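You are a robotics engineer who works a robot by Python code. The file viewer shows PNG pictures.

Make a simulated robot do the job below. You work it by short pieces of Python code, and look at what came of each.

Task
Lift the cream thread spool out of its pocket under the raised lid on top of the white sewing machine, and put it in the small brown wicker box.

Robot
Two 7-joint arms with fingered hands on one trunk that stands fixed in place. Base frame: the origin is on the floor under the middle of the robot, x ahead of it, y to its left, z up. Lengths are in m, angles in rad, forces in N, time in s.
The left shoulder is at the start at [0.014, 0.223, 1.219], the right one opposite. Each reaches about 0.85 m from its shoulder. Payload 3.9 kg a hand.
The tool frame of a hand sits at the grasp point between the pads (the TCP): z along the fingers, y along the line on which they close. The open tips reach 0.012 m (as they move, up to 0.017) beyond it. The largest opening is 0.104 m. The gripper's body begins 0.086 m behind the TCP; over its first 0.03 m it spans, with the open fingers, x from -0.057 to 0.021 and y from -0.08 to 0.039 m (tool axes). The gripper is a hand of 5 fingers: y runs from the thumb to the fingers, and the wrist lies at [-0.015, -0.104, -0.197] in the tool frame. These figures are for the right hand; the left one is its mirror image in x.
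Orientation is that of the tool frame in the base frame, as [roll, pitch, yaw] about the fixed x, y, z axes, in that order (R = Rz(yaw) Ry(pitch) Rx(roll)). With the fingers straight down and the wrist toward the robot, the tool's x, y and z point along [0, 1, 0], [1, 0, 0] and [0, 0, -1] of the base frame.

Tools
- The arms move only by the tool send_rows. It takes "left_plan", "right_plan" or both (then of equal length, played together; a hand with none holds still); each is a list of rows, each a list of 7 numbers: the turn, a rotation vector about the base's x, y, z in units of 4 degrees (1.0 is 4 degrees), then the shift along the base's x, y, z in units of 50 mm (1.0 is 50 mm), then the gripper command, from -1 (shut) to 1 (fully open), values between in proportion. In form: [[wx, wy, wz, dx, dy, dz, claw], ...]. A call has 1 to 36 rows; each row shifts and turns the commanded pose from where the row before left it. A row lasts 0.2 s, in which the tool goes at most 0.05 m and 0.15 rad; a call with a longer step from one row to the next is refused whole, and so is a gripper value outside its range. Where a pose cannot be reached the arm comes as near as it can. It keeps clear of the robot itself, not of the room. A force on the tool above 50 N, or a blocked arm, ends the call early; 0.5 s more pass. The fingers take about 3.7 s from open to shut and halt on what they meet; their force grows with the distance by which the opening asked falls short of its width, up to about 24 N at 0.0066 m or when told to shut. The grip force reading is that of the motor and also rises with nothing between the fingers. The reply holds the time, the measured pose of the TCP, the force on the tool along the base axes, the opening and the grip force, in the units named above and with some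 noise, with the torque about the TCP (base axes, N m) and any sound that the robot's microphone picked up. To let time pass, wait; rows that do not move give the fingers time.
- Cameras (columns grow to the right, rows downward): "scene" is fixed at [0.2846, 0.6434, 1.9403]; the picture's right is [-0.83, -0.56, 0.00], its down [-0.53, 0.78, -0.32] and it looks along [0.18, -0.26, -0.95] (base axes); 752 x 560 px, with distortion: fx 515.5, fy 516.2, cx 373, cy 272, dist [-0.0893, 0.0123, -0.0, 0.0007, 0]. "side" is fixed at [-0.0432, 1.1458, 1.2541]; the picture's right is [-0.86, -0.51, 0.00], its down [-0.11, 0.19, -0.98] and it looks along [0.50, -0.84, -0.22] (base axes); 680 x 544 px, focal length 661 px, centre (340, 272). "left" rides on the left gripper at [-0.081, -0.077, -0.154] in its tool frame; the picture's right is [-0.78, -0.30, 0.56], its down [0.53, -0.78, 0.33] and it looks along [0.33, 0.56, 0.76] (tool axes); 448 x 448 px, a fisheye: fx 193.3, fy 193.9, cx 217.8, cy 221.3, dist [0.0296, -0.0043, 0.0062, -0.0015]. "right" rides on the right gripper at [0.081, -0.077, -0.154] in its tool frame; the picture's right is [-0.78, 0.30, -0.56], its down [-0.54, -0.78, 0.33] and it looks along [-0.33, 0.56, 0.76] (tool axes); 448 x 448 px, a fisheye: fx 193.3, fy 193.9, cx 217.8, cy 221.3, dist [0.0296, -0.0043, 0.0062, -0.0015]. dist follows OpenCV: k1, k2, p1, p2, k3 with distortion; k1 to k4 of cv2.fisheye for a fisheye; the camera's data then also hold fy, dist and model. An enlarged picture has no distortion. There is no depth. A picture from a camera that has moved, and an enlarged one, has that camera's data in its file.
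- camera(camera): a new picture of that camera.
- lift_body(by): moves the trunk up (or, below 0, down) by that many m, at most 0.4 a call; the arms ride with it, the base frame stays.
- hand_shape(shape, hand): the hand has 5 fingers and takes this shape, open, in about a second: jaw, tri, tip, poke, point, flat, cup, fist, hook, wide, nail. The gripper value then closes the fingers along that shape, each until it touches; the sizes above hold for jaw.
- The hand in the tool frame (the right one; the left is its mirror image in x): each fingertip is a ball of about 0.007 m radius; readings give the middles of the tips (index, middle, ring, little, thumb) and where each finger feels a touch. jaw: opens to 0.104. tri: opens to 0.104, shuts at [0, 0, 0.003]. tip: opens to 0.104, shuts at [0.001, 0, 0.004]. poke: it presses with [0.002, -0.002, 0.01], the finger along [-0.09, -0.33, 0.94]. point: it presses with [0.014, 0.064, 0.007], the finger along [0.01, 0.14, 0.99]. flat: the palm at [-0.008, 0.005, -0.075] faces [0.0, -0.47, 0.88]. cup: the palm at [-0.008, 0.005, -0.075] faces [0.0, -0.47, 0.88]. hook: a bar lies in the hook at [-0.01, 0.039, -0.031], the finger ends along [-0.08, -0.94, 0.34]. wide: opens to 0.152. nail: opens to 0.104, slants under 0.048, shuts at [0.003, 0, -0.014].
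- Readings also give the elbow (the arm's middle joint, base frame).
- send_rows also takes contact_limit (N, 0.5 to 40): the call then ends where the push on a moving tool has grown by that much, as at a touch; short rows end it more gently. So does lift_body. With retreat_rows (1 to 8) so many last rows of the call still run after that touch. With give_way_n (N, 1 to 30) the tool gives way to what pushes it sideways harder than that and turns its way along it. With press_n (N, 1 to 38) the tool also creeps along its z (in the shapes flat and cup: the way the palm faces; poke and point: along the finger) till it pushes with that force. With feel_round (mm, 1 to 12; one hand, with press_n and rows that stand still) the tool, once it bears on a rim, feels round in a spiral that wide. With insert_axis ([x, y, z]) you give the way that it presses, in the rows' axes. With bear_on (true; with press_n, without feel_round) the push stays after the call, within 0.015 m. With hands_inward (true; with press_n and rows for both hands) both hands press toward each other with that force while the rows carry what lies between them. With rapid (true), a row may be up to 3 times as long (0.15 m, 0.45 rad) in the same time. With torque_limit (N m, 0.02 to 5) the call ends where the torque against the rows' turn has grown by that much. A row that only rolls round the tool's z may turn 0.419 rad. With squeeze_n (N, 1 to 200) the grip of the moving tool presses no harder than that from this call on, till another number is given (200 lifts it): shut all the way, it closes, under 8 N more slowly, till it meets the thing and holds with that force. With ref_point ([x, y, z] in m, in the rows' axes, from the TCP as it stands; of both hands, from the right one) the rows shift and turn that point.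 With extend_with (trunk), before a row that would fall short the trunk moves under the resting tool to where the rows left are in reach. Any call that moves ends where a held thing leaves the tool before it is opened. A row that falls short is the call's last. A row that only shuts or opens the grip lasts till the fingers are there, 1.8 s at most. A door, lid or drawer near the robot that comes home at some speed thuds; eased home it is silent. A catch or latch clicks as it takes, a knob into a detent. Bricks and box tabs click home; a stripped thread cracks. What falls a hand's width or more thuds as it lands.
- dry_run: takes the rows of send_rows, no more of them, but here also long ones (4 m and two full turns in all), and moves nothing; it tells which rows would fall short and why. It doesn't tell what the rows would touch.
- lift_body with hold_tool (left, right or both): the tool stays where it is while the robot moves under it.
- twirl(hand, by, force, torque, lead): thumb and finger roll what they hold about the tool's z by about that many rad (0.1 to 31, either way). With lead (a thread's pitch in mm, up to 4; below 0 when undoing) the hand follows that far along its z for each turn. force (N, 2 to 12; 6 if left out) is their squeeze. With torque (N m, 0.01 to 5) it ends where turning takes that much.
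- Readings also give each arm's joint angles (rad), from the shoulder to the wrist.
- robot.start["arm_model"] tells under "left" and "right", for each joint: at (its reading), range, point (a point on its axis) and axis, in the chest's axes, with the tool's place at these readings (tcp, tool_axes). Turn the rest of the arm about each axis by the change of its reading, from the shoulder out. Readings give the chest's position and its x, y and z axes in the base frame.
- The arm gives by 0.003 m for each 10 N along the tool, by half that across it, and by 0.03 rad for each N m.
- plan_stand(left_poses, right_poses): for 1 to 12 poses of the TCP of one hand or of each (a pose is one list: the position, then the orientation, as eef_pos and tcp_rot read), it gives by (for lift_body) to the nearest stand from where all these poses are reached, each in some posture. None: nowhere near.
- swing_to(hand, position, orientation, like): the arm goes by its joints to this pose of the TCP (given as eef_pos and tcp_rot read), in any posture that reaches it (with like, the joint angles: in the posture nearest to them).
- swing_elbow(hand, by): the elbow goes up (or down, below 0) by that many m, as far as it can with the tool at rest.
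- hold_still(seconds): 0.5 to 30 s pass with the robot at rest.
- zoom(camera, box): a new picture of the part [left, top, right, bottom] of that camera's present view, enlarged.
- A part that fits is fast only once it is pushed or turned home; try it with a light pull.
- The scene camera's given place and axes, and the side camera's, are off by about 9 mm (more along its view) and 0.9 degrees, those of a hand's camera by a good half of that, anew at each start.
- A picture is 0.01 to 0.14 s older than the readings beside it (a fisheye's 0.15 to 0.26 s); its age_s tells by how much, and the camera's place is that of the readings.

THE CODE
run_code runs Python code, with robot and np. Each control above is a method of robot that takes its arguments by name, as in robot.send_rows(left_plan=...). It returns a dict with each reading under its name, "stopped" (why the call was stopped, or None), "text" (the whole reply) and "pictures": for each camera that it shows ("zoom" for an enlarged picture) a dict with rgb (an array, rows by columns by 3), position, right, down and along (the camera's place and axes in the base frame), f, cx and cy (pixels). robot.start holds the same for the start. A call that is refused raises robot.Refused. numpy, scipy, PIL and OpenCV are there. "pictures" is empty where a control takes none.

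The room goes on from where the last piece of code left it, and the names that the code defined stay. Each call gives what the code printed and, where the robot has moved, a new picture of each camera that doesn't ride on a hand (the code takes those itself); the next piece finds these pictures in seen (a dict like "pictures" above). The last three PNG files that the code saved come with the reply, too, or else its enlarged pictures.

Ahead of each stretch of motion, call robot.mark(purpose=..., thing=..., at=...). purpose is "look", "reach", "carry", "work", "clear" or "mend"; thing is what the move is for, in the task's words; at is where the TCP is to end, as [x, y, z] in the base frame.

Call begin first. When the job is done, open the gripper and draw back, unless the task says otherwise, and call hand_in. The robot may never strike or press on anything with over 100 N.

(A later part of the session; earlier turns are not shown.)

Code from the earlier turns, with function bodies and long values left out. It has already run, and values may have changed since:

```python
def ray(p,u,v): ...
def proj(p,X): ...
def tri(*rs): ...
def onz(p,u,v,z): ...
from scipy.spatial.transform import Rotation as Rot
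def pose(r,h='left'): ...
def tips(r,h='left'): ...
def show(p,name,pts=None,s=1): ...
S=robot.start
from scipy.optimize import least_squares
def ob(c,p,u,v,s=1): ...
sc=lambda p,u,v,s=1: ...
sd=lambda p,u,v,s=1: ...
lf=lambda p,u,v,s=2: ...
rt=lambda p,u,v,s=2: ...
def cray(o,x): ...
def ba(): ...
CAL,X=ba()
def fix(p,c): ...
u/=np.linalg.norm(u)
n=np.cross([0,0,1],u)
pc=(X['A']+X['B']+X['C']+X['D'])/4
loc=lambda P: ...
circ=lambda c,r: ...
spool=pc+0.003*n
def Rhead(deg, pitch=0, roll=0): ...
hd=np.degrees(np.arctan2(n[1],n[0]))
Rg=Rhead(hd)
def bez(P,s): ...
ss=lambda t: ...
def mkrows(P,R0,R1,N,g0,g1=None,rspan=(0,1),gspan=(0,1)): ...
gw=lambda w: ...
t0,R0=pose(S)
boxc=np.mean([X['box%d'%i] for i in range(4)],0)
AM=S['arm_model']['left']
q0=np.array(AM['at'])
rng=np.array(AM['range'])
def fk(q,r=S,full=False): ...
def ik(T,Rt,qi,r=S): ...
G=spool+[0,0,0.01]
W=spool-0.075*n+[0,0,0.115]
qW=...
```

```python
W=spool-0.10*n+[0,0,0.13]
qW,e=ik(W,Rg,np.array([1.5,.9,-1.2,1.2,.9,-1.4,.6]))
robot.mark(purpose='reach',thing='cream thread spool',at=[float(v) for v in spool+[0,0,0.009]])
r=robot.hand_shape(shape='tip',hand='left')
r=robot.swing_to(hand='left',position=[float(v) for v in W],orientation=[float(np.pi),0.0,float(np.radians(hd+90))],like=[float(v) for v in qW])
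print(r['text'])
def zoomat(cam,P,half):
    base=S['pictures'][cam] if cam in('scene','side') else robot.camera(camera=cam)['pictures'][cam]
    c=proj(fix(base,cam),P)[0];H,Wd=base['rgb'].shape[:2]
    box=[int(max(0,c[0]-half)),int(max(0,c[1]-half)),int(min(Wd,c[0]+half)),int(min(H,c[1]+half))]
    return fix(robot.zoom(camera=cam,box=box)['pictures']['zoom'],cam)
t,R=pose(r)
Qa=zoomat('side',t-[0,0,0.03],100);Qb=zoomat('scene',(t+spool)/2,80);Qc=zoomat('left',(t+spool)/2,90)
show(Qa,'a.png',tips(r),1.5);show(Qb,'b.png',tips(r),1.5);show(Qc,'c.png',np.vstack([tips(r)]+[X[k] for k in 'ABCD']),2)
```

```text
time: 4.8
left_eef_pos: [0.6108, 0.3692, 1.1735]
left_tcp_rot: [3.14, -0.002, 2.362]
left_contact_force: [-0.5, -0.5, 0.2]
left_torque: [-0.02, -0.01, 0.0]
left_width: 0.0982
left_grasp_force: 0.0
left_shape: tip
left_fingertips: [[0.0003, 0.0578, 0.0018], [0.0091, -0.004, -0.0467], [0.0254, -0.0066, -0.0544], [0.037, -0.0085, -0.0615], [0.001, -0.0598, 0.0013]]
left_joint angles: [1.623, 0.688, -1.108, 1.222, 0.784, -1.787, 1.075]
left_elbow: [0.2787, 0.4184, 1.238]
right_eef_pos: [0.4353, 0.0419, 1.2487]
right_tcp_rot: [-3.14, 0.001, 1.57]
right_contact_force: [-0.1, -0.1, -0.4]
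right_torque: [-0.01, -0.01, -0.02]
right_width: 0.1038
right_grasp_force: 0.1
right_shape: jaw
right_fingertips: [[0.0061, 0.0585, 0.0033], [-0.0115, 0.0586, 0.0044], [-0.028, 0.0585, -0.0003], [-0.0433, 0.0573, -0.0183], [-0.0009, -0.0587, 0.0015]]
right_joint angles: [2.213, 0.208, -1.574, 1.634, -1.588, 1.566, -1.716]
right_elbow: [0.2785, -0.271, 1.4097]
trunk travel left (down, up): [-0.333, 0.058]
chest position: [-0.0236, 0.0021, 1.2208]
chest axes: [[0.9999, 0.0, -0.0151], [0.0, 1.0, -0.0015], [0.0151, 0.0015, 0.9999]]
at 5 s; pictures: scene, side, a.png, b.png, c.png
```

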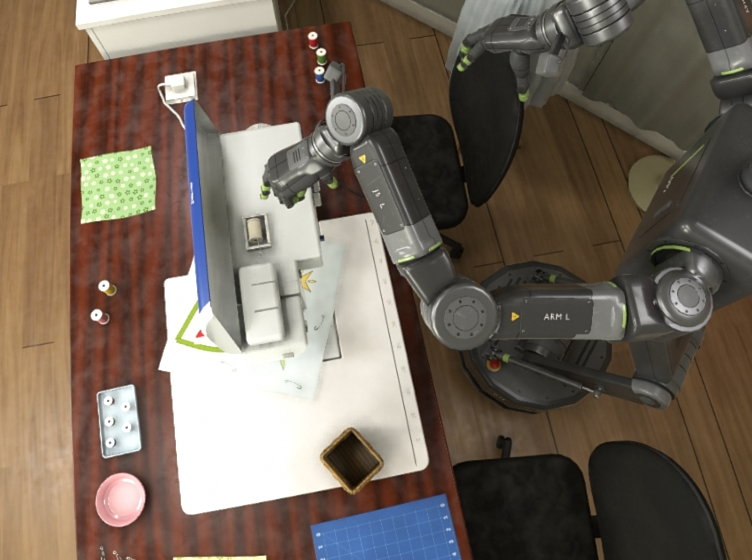

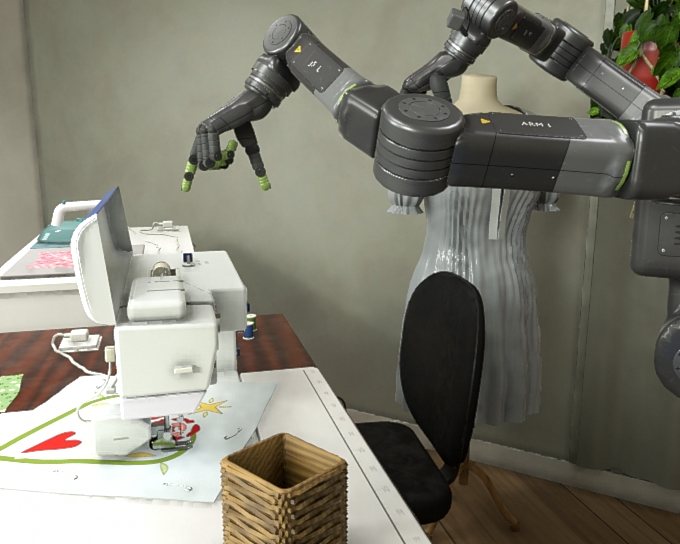

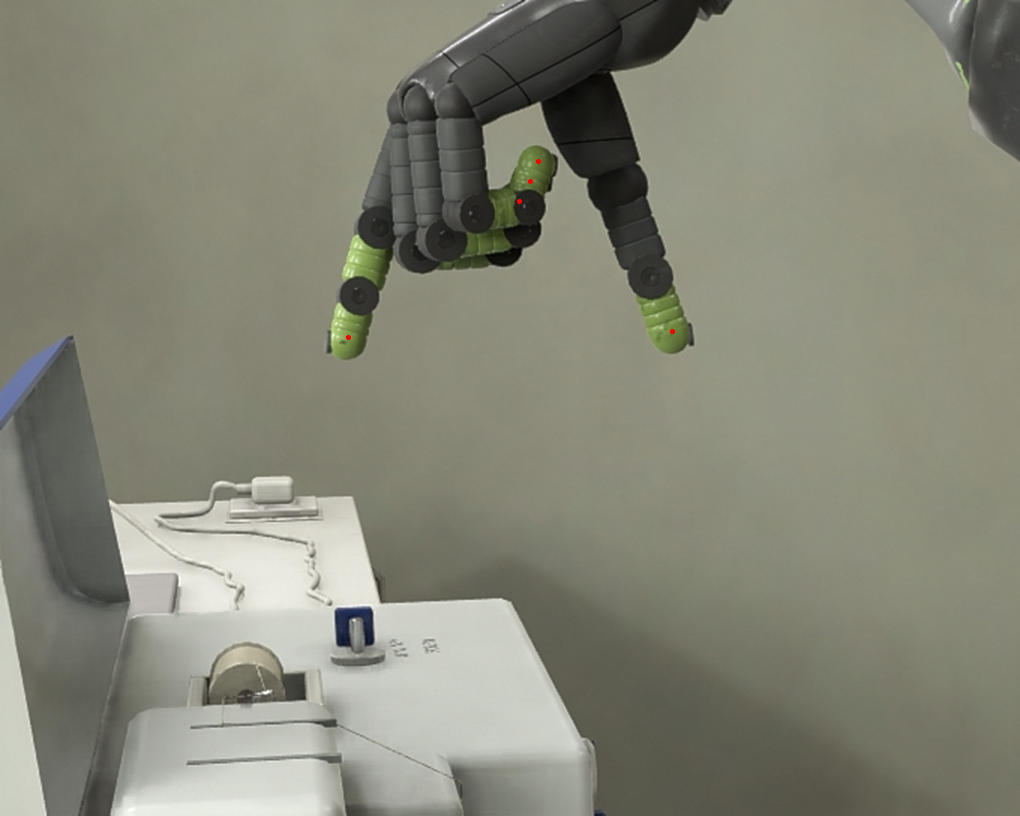

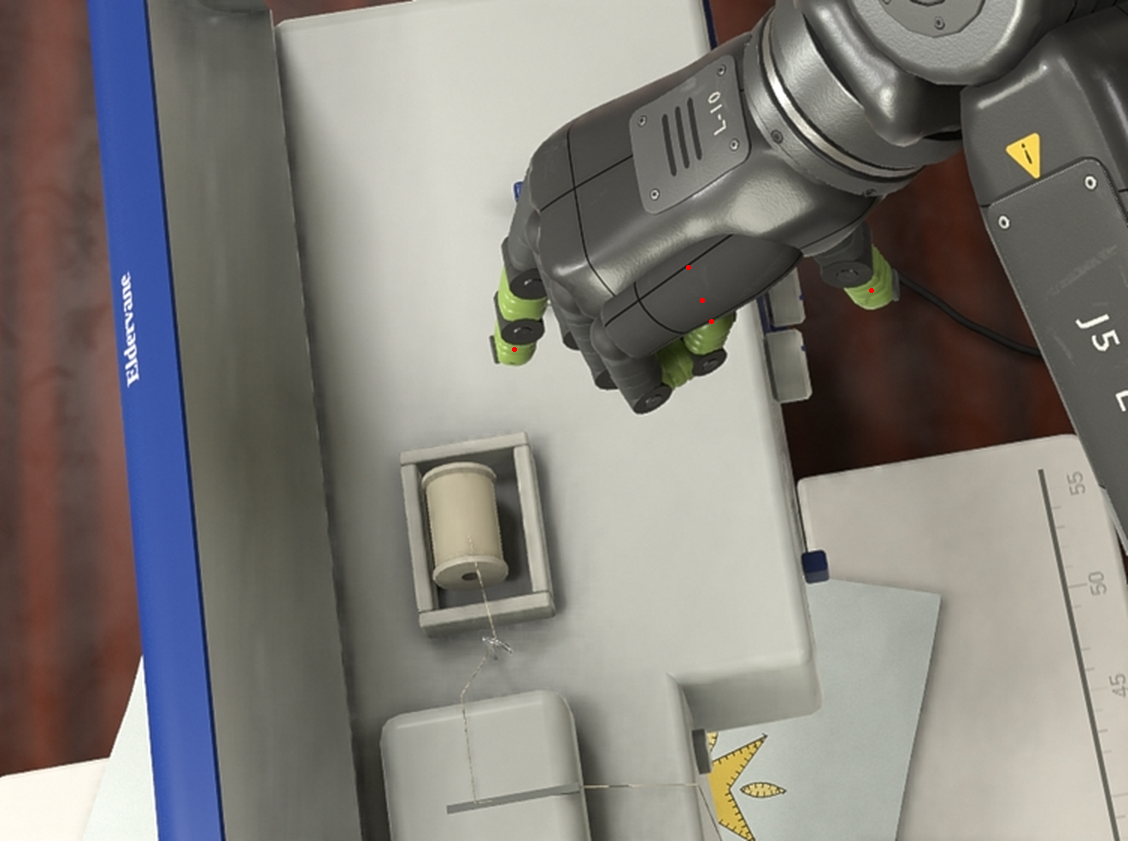

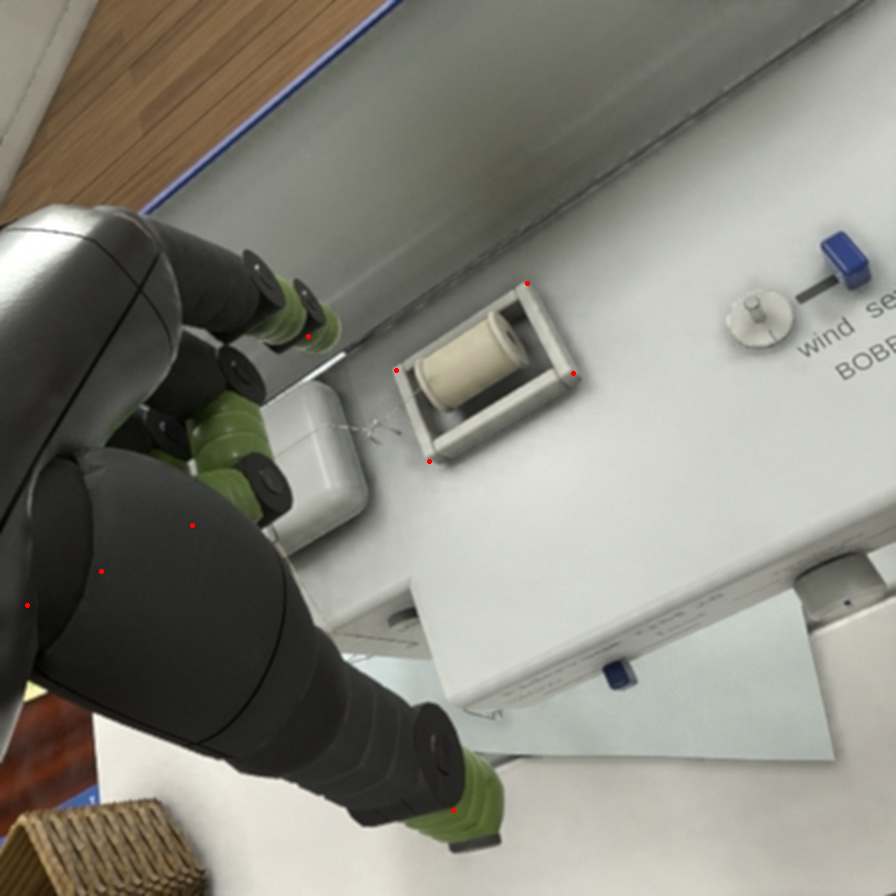

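```python
t,R=pose(r)
pre=spool.copy();pre[2]=1.0575
rows=mkrows([t,pre+[0,0,0.085]-0.03*n,pre+[0,0,0.055],pre],R,Rg,16,0.9,gw(0.040),gspan=(0,.6))
d=robot.dry_run(left_plan=rows)['text'];print(d)
if d.startswith('every row'):
    r=robot.send_rows(left_plan=rows)
    print('\n'.join(l for l in r['text'].split('\n') if not l.startswith('right')))
    t,R=pose(r);print([loc(p) for p in tips(r)[[0,4]]])
    Qa=zoomat('side',t+[0,0,0.03],57);Qb=zoomat('right',t,20);Qc=zoomat('left',t,45)
    show(Qa,'a.png',tips(r),1.5);show(Qb,'b.png',tips(r),2);show(Qc,'c.png',np.vstack([tips(r)]+[X[k] for k in 'ABCD']),2)
```

```text
every row is in reach
left fingertips at the last pose, as now bent (base frame): [[0.722, 0.481, 1.056], [0.672, 0.443, 1.105], [0.659, 0.452, 1.113], [0.65, 0.46, 1.119], [0.64, 0.397, 1.056]]
time: 8.3
left_eef_pos: [0.6833, 0.4388, 1.0573]
left_tcp_rot: [3.14, -0.002, 2.362]
left_contact_force: [-0.7, 0.0, 0.1]
left_torque: [0.01, 0.0, -0.03]
left_width: 0.038
left_grasp_force: 0.0
left_shape: tip
left_fingertips: [[0.0001, 0.0266, 0.0036], [0.0091, -0.004, -0.0467], [0.0254, -0.0066, -0.0544], [0.0366, -0.008, -0.062], [0.0001, -0.0282, 0.0031]]
left_joint angles: [1.489, 0.576, -1.11, 0.74, 0.703, -1.367, 0.895]
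left_elbow: [0.3004, 0.3842, 1.2045]
left joints allow a turn about the tool's z of: [1.047, -0.349]
trunk travel left (down, up): [-0.333, 0.058]
chest position: [-0.0233, 0.0021, 1.2208]
chest axes: [[0.9999, 0.0, -0.0153], [0.0, 1.0, -0.0015], [0.0153, 0.0015, 0.9999]]
[array([0.0022, 0.0302, 1.0537]), array([ 0.0021, -0.0246,  1.0542])]
at 8 s; pictures: scene, side, a.png, b.png, c.png
```

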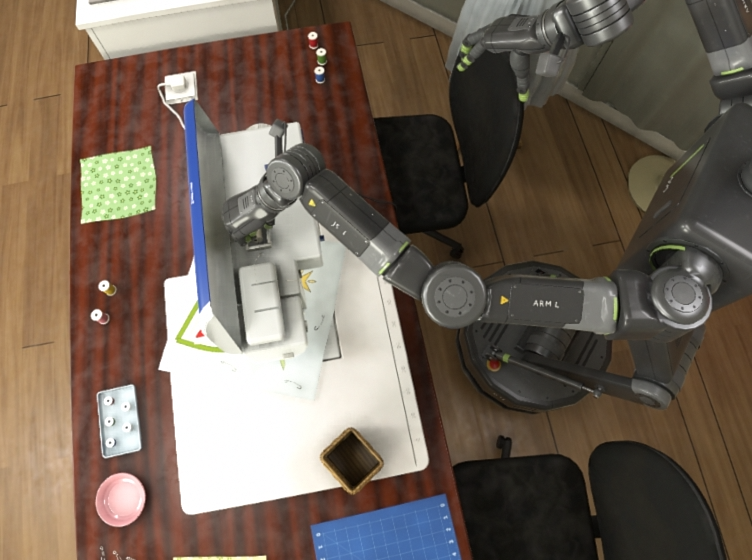

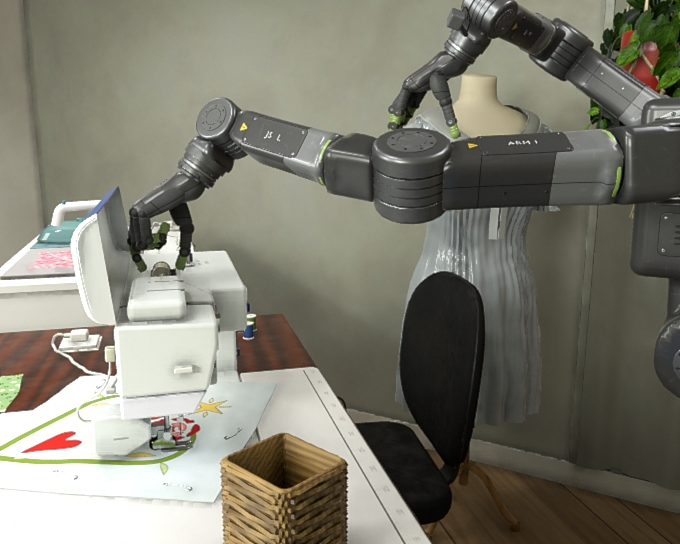

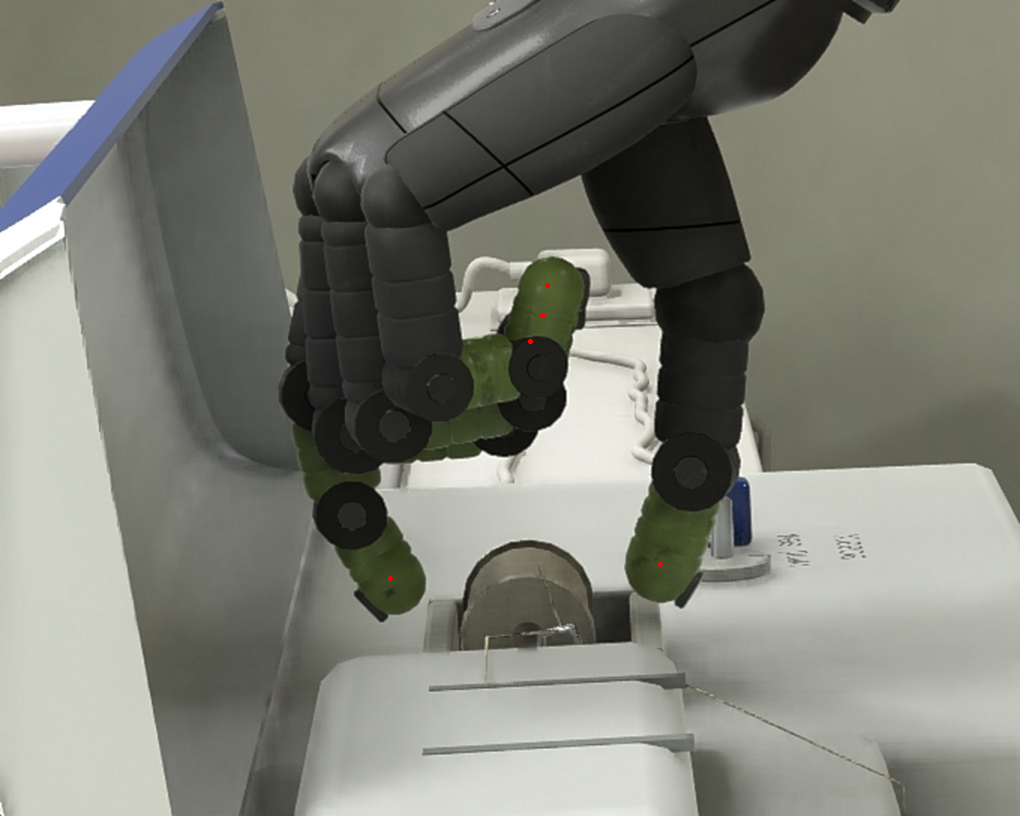

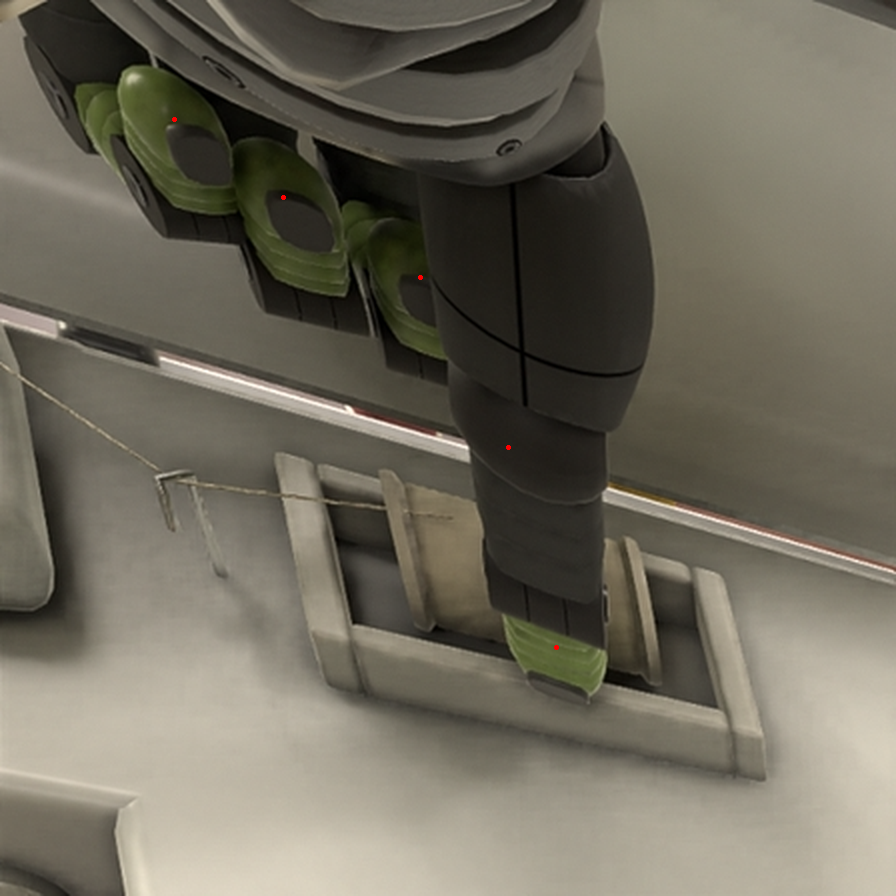

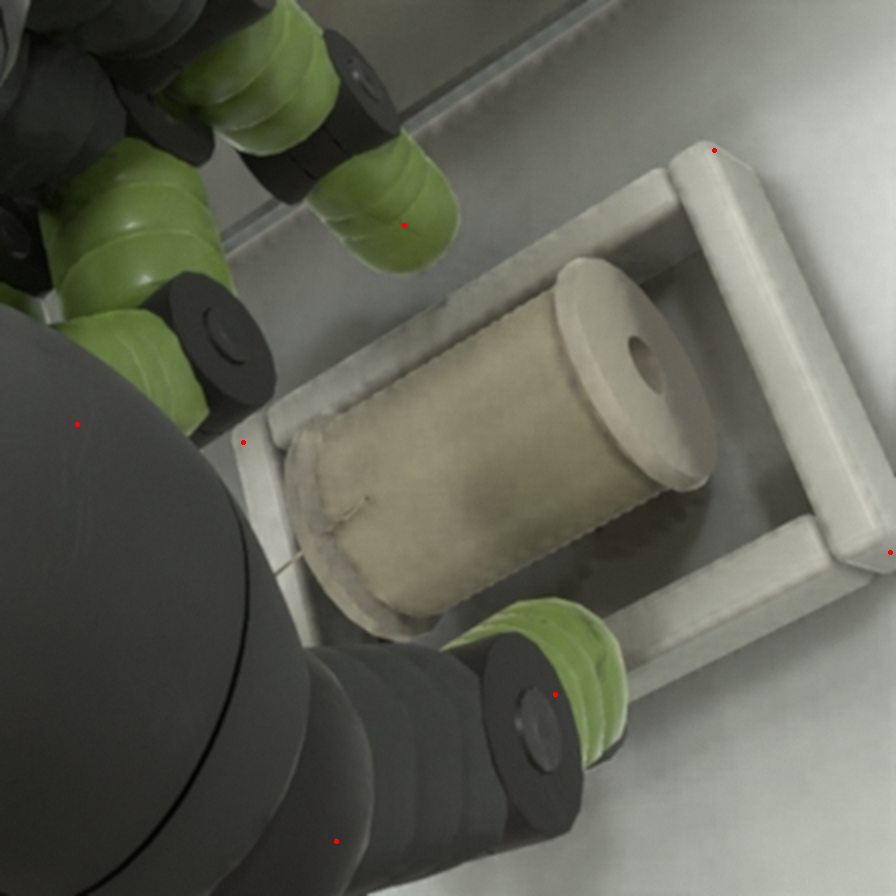

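```python
def rep(r): print(r['stopped']);print('\n'.join(l for l in r['text'].split('\n') if not l.startswith(('right','chest','trunk'))))
dv=(-0.0015*u+np.array([0,0,-0.0038]))/3/0.05
r=robot.send_rows(left_plan=[[0,0,0,*map(float,dv),gw(0.034)]]*3,contact_limit=2.0)
rep(r);print([loc(p) for p in tips(r)[[0,4]]])
r=robot.send_rows(left_plan=[[0,0,0,0,0,0,-1]]*2,squeeze_n=6)
rep(r);print([loc(p) for p in tips(r)[[0,4]]])
t,R=pose(r)
Qa=zoomat('side',t+[0,0,0.03],57);Qc=zoomat('left',t,45)
show(Qa,'a.png',tips(r),1.5);show(Qc,'c.png',np.vstack([tips(r)]+[X[k] for k in 'ABCD']),2)
```

```text
stopped in row 3 (left hand): the force on the tool changed by as much as was asked; the commanded pose now lies on the row's line, as far along as the tool got
time: 9.7
left_eef_pos: [0.6799, 0.4403, 1.0568]
left_tcp_rot: [-3.141, -0.002, 2.362]
left_contact_force: [-0.1, 0.4, -0.6]
left_torque: [-0.01, 0.0, -0.03]
left_width: 0.0334
left_grasp_force: 0.0
left_shape: tip
left_fingertips: [[0.0006, 0.0241, 0.0039], [0.0091, -0.004, -0.0467], [0.0254, -0.0066, -0.0544], [0.0362, -0.0079, -0.0622], [0.0009, -0.0246, 0.0031]]
left_joint angles: [1.482, 0.583, -1.108, 0.752, 0.703, -1.368, 0.901]
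left_elbow: [0.2958, 0.3882, 1.2025]
left joints allow a turn about the tool's z of: [1.047, -0.349]
stopped in row 3 (left hand): the force on the tool changed by as much as was asked; the commanded pose now lies on the row's line, as far along as the tool got
[array([-0.0018,  0.0264,  1.0529]), array([-0.0021, -0.0223,  1.0537])]
None
time: 11.3
left_eef_pos: [0.6807, 0.4402, 1.0574]
left_tcp_rot: [3.14, -0.002, 2.362]
left_contact_force: [0.1, 0.7, 1.4]
left_mean force: [-0.01, 0.04, 1.18]
left_torque: [0.03, 0.0, 0.02]
left_width: 0.0178
left_grasp_force: 4.3
left_shape: tip
left_fingertips: [[0.0004, 0.0158, 0.0042], [0.0097, -0.0046, -0.0527], [0.0256, -0.0067, -0.0614], [0.0357, -0.0068, -0.0665], [-0.0009, -0.0166, 0.0029]]
left_touch: [[0.0001, 0.0136, 0.0073], -, -, -, [-0.0004, -0.0128, 0.0054]]
left_joint angles: [1.484, 0.583, -1.108, 0.75, 0.703, -1.368, 0.899]
left_elbow: [0.2958, 0.3882, 1.2025]
left joints allow a turn about the tool's z of: [1.047, -0.349]
[array([-0.0009,  0.0186,  1.0532]), array([ 0.0003, -0.0138,  1.0545])]
at 11 s; pictures: scene, side, a.png, c.png
```

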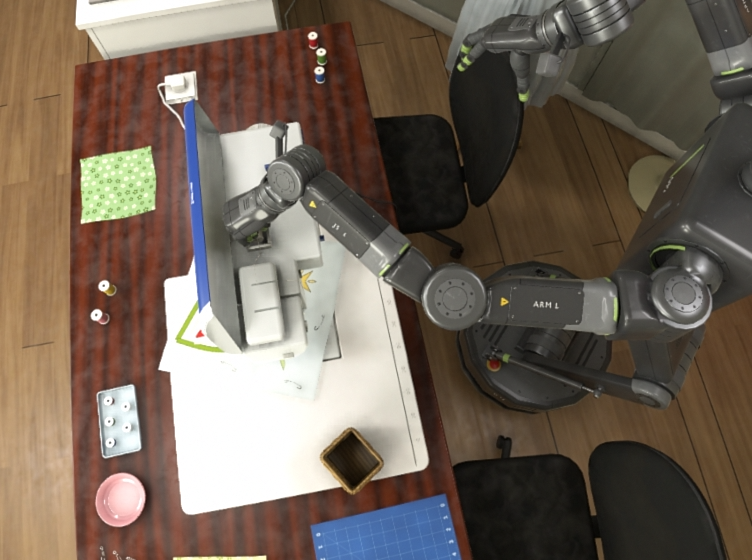

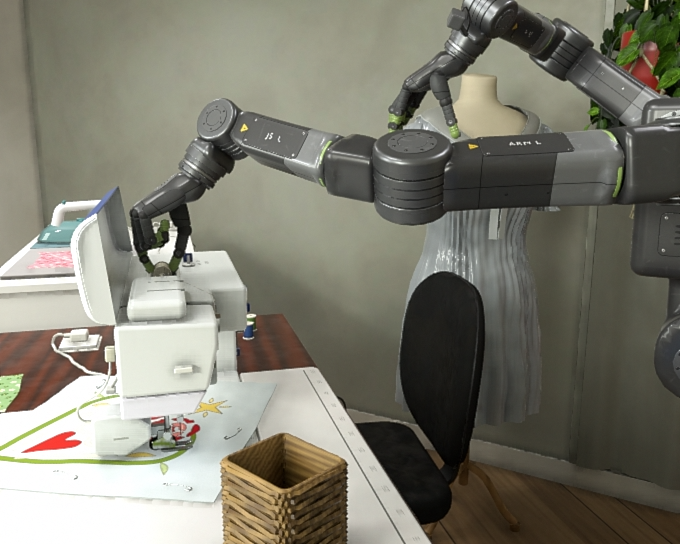

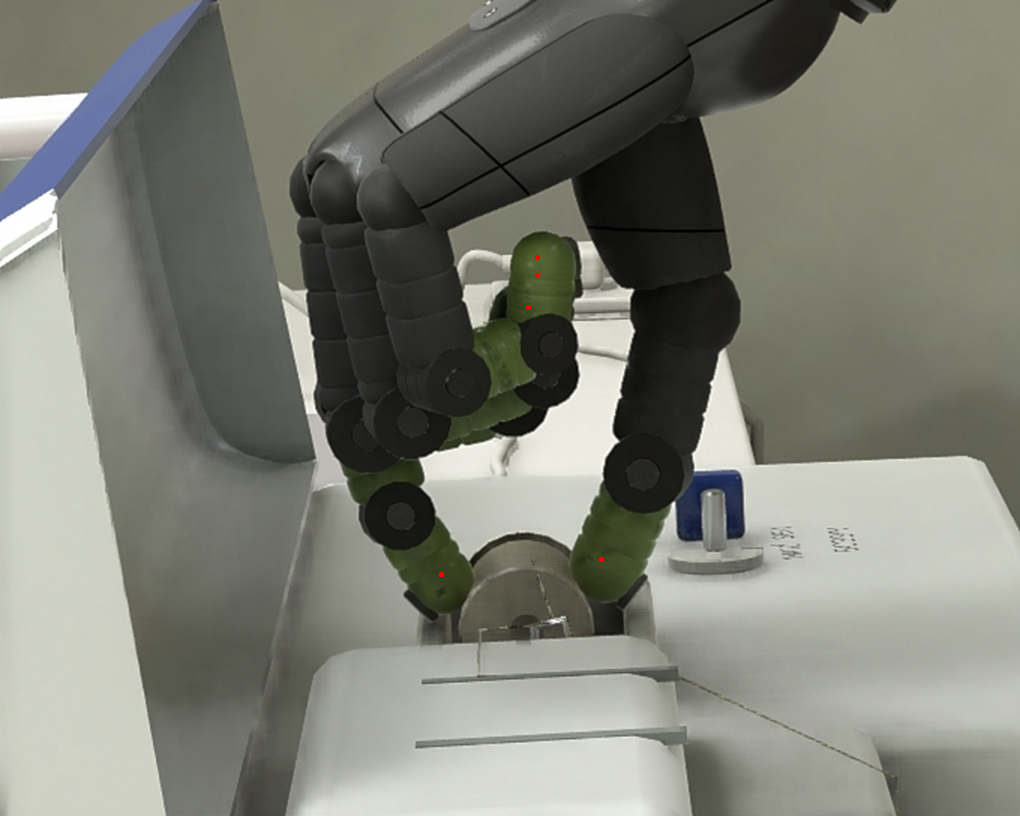

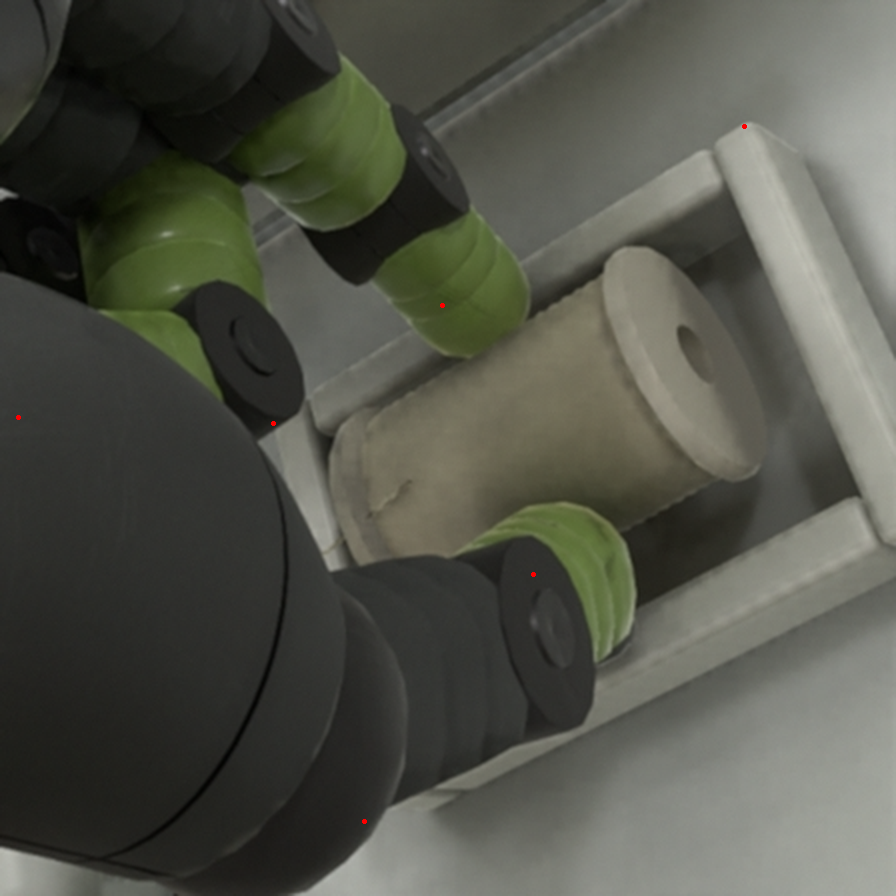

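```python
robot.mark(purpose='carry',thing='cream thread spool',at=[float(boxc[0]),float(boxc[1]),0.925])
t,R=pose(r)
rows=mkrows([t,t+[0,0,0.025],t+[0,0,0.035]-0.004*n],R,R,6,-1)
r=robot.send_rows(left_plan=rows)
rep(r)
t,R=pose(r)
Qa=zoomat('side',t+[0,0,0.03],57);Qb=zoomat('right',t+[0,0,0.02],28);Qc=zoomat('left',t,45)
show(Qa,'a.png',tips(r),1.5);show(Qb,'b.png',tips(r),2);show(Qc,'c.png',tips(r),2)
```

```text
stopped in row 5 (left hand): the held thing left the tool; the commanded pose is now the measured one
time: 12.6
left_eef_pos: [0.6788, 0.4385, 1.0856]
left_tcp_rot: [3.14, -0.002, 2.362]
left_contact_force: [0.7, 0.3, 0.7]
left_torque: [-0.01, -0.02, 0.04]
left_width: 0.0052
left_grasp_force: 0.0
left_shape: tip
left_fingertips: [[-0.0005, 0.0092, 0.0047], [0.0083, -0.0043, -0.0481], [0.0252, -0.007, -0.057], [0.0371, -0.0074, -0.0628], [-0.0003, -0.0133, 0.003]]
left_joint angles: [1.531, 0.574, -1.096, 0.744, 0.702, -1.414, 0.871]
left_elbow: [0.2982, 0.3871, 1.2138]
left joints allow a turn about the tool's z of: [1.047, -0.349]
stopped in row 5 (left hand): the held thing left the tool; the commanded pose is now the measured one
at 13 s; pictures: scene, side, a.png, b.png, c.png
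```

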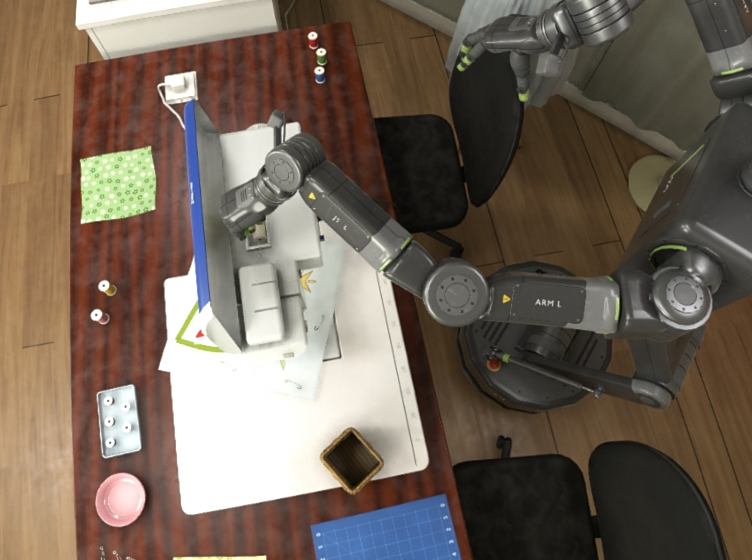

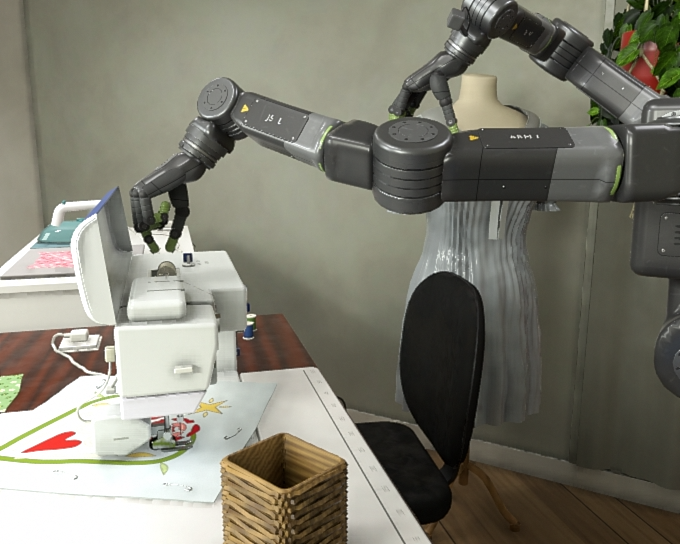

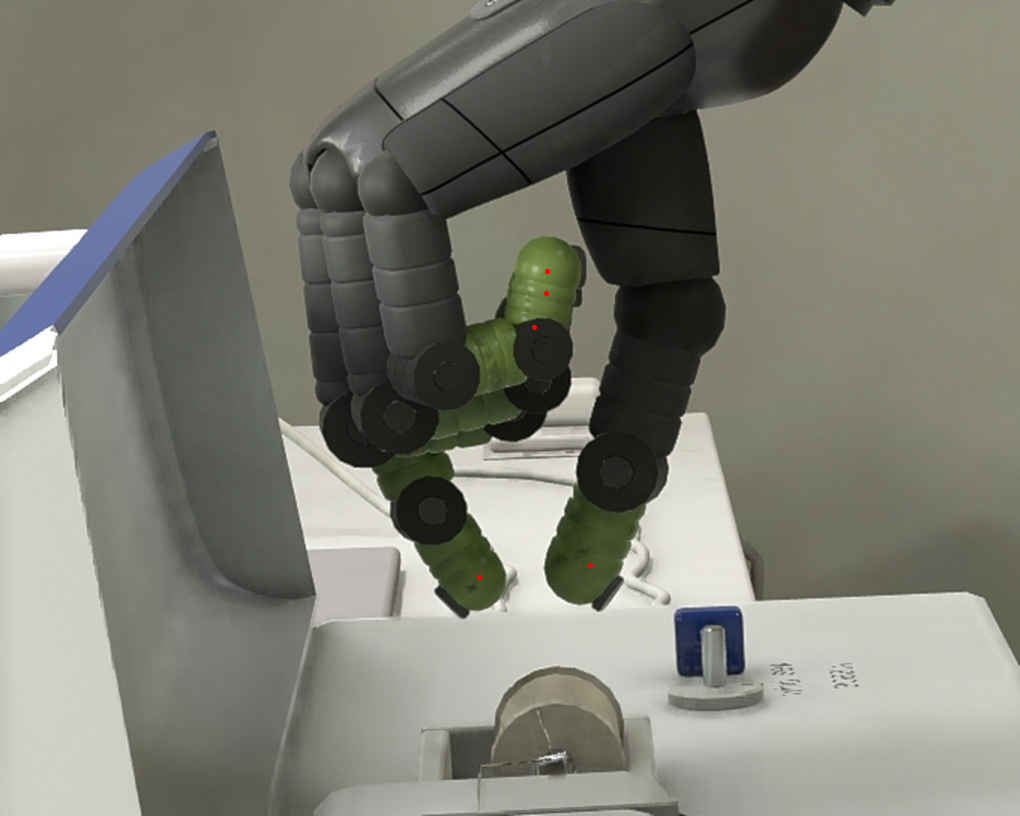

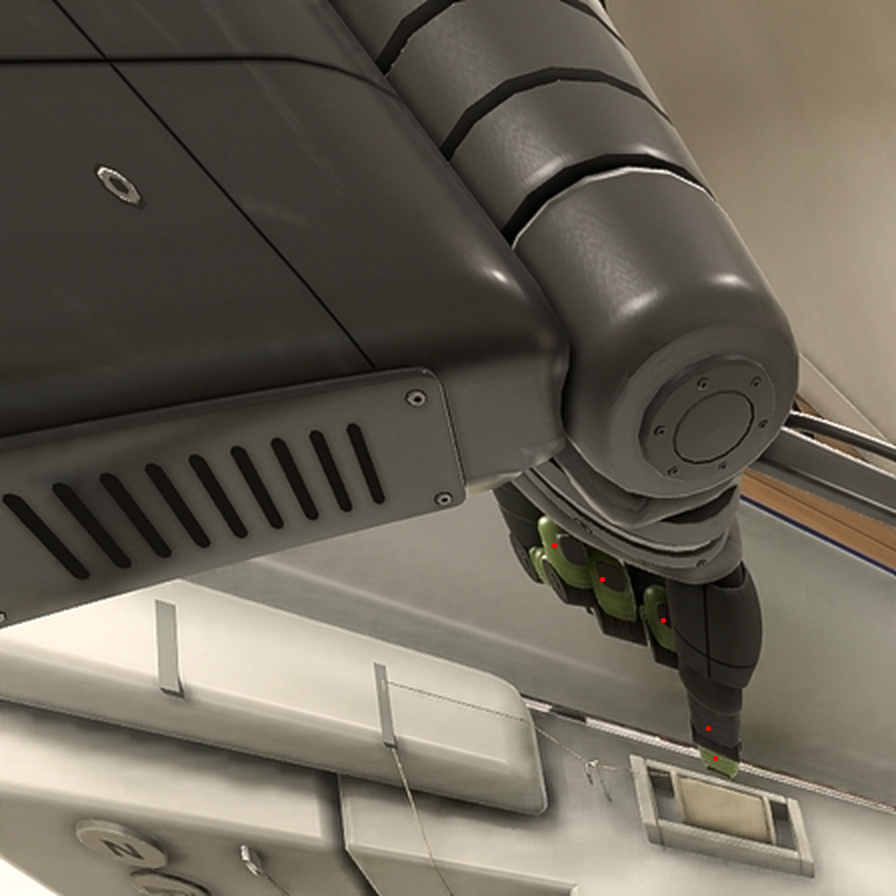

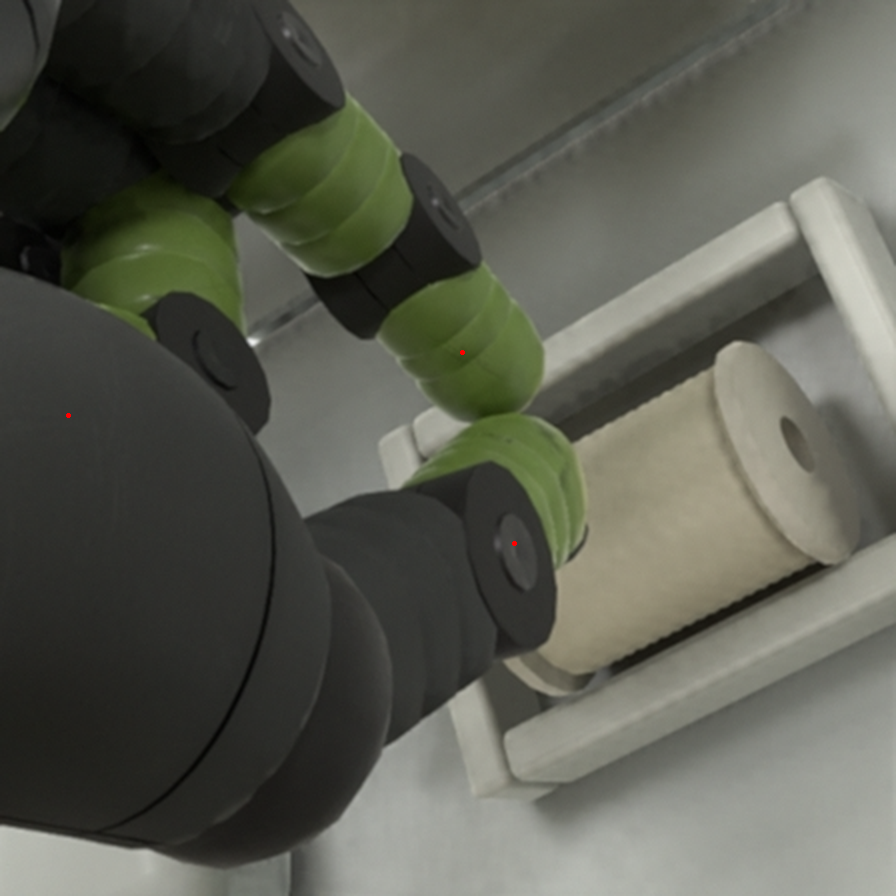

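```python
us=lambda a,s:((a[0]+.5)/s-.5,(a[1]+.5)/s-.5)
hf=onz(Qc,*us((798,445),2),1.0438);print('far hole',loc(hf))
for k,px in zip('BCD',[(824,179),(379,441),(476,795)]): print(k,loc(onz(Qc,*us(px,2),1.0418)),loc(X[k]))
o,d=ray(Qa,*us((558,764),1.5));s_=(-0.0195-(o-pc)@u)/(d@u);print('near hole',loc(o+s_*d))
sp2=pc-0.0045*n;sp2[2]=1.0438
pts=np.vstack([circ(sp2-0.0195*u,.0135),circ(sp2+0.0195*u,.0135)]+[X[k] for k in 'ABCD'])
Qd=zoomat('left',sp2,38);Qe=zoomat('right',sp2,20);Qf=zoomat('scene',sp2,47)
show(Qd,'a.png',pts,2);show(Qe,'b.png',pts,2);show(Qf,'c.png',pts,1.5)
t,R=pose(r)
for lean in (15,20,25):
    Re=Rhead(hd-90,0,lean)
    pre=sp2+[0,0,0.013]-0.0035*Re[:,2]
    rows=mkrows([t,t-0.02*n+[0,0,0.006],pre+[0,0,0.035]-0.006*n,pre+[0,0,0.018]],R,Re,18,-0.9,gw(0.052),gspan=(0,.7))
    extra=[[0,0,0,0,0,-0.024/.05,0]]
    print(lean,robot.dry_run(left_plan=rows+extra)['text'])
    print(ik(pre,Re,np.array(r['left_joint angles']),r))
```

```text
far hole [ 0.0183 -0.0046  1.0438]
B [0.0346 0.0241 1.0418] [0.0358 0.0239 1.0415]
C [-0.0382  0.0254  1.0418] [-0.0353  0.0242  1.0414]
D [-0.0388 -0.0227  1.0418] [-0.0357 -0.0242  1.042 ]
near hole [-0.0195 -0.0042  1.0445]
15 every row is in reach
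left fingertips at the last pose, as now bent (base frame): [[0.683, 0.427, 1.051], [0.67, 0.434, 1.103], [0.677, 0.446, 1.116], [0.684, 0.454, 1.125], [0.668, 0.443, 1.052]]
(array([ 1.4288,  0.6236, -0.7353,  0.5554,  1.2771, -1.2704, -1.0945]), np.float64(7.29647851613652e-06))
20 every row is in reach
left fingertips at the last pose, as now bent (base frame): [[0.683, 0.427, 1.05], [0.666, 0.431, 1.102], [0.673, 0.442, 1.117], [0.679, 0.449, 1.126], [0.668, 0.443, 1.052]]
(array([ 1.363 ,  0.6995, -0.7876,  0.7525,  1.286 , -1.2006, -1.0139]), np.float64(5.215018462257891e-06))
25 every row is in reach
left fingertips at the last pose, as now bent (base frame): [[0.683, 0.428, 1.05], [0.663, 0.428, 1.101], [0.669, 0.438, 1.117], [0.674, 0.445, 1.127], [0.668, 0.443, 1.052]]
(array([ 1.3234,  0.7623, -0.8452,  0.8987,  1.2773, -1.1202, -0.9511]), np.float64(4.790165905006466e-06))
at 13 s; pictures: scene, side, a.png, b.png, c.png
```

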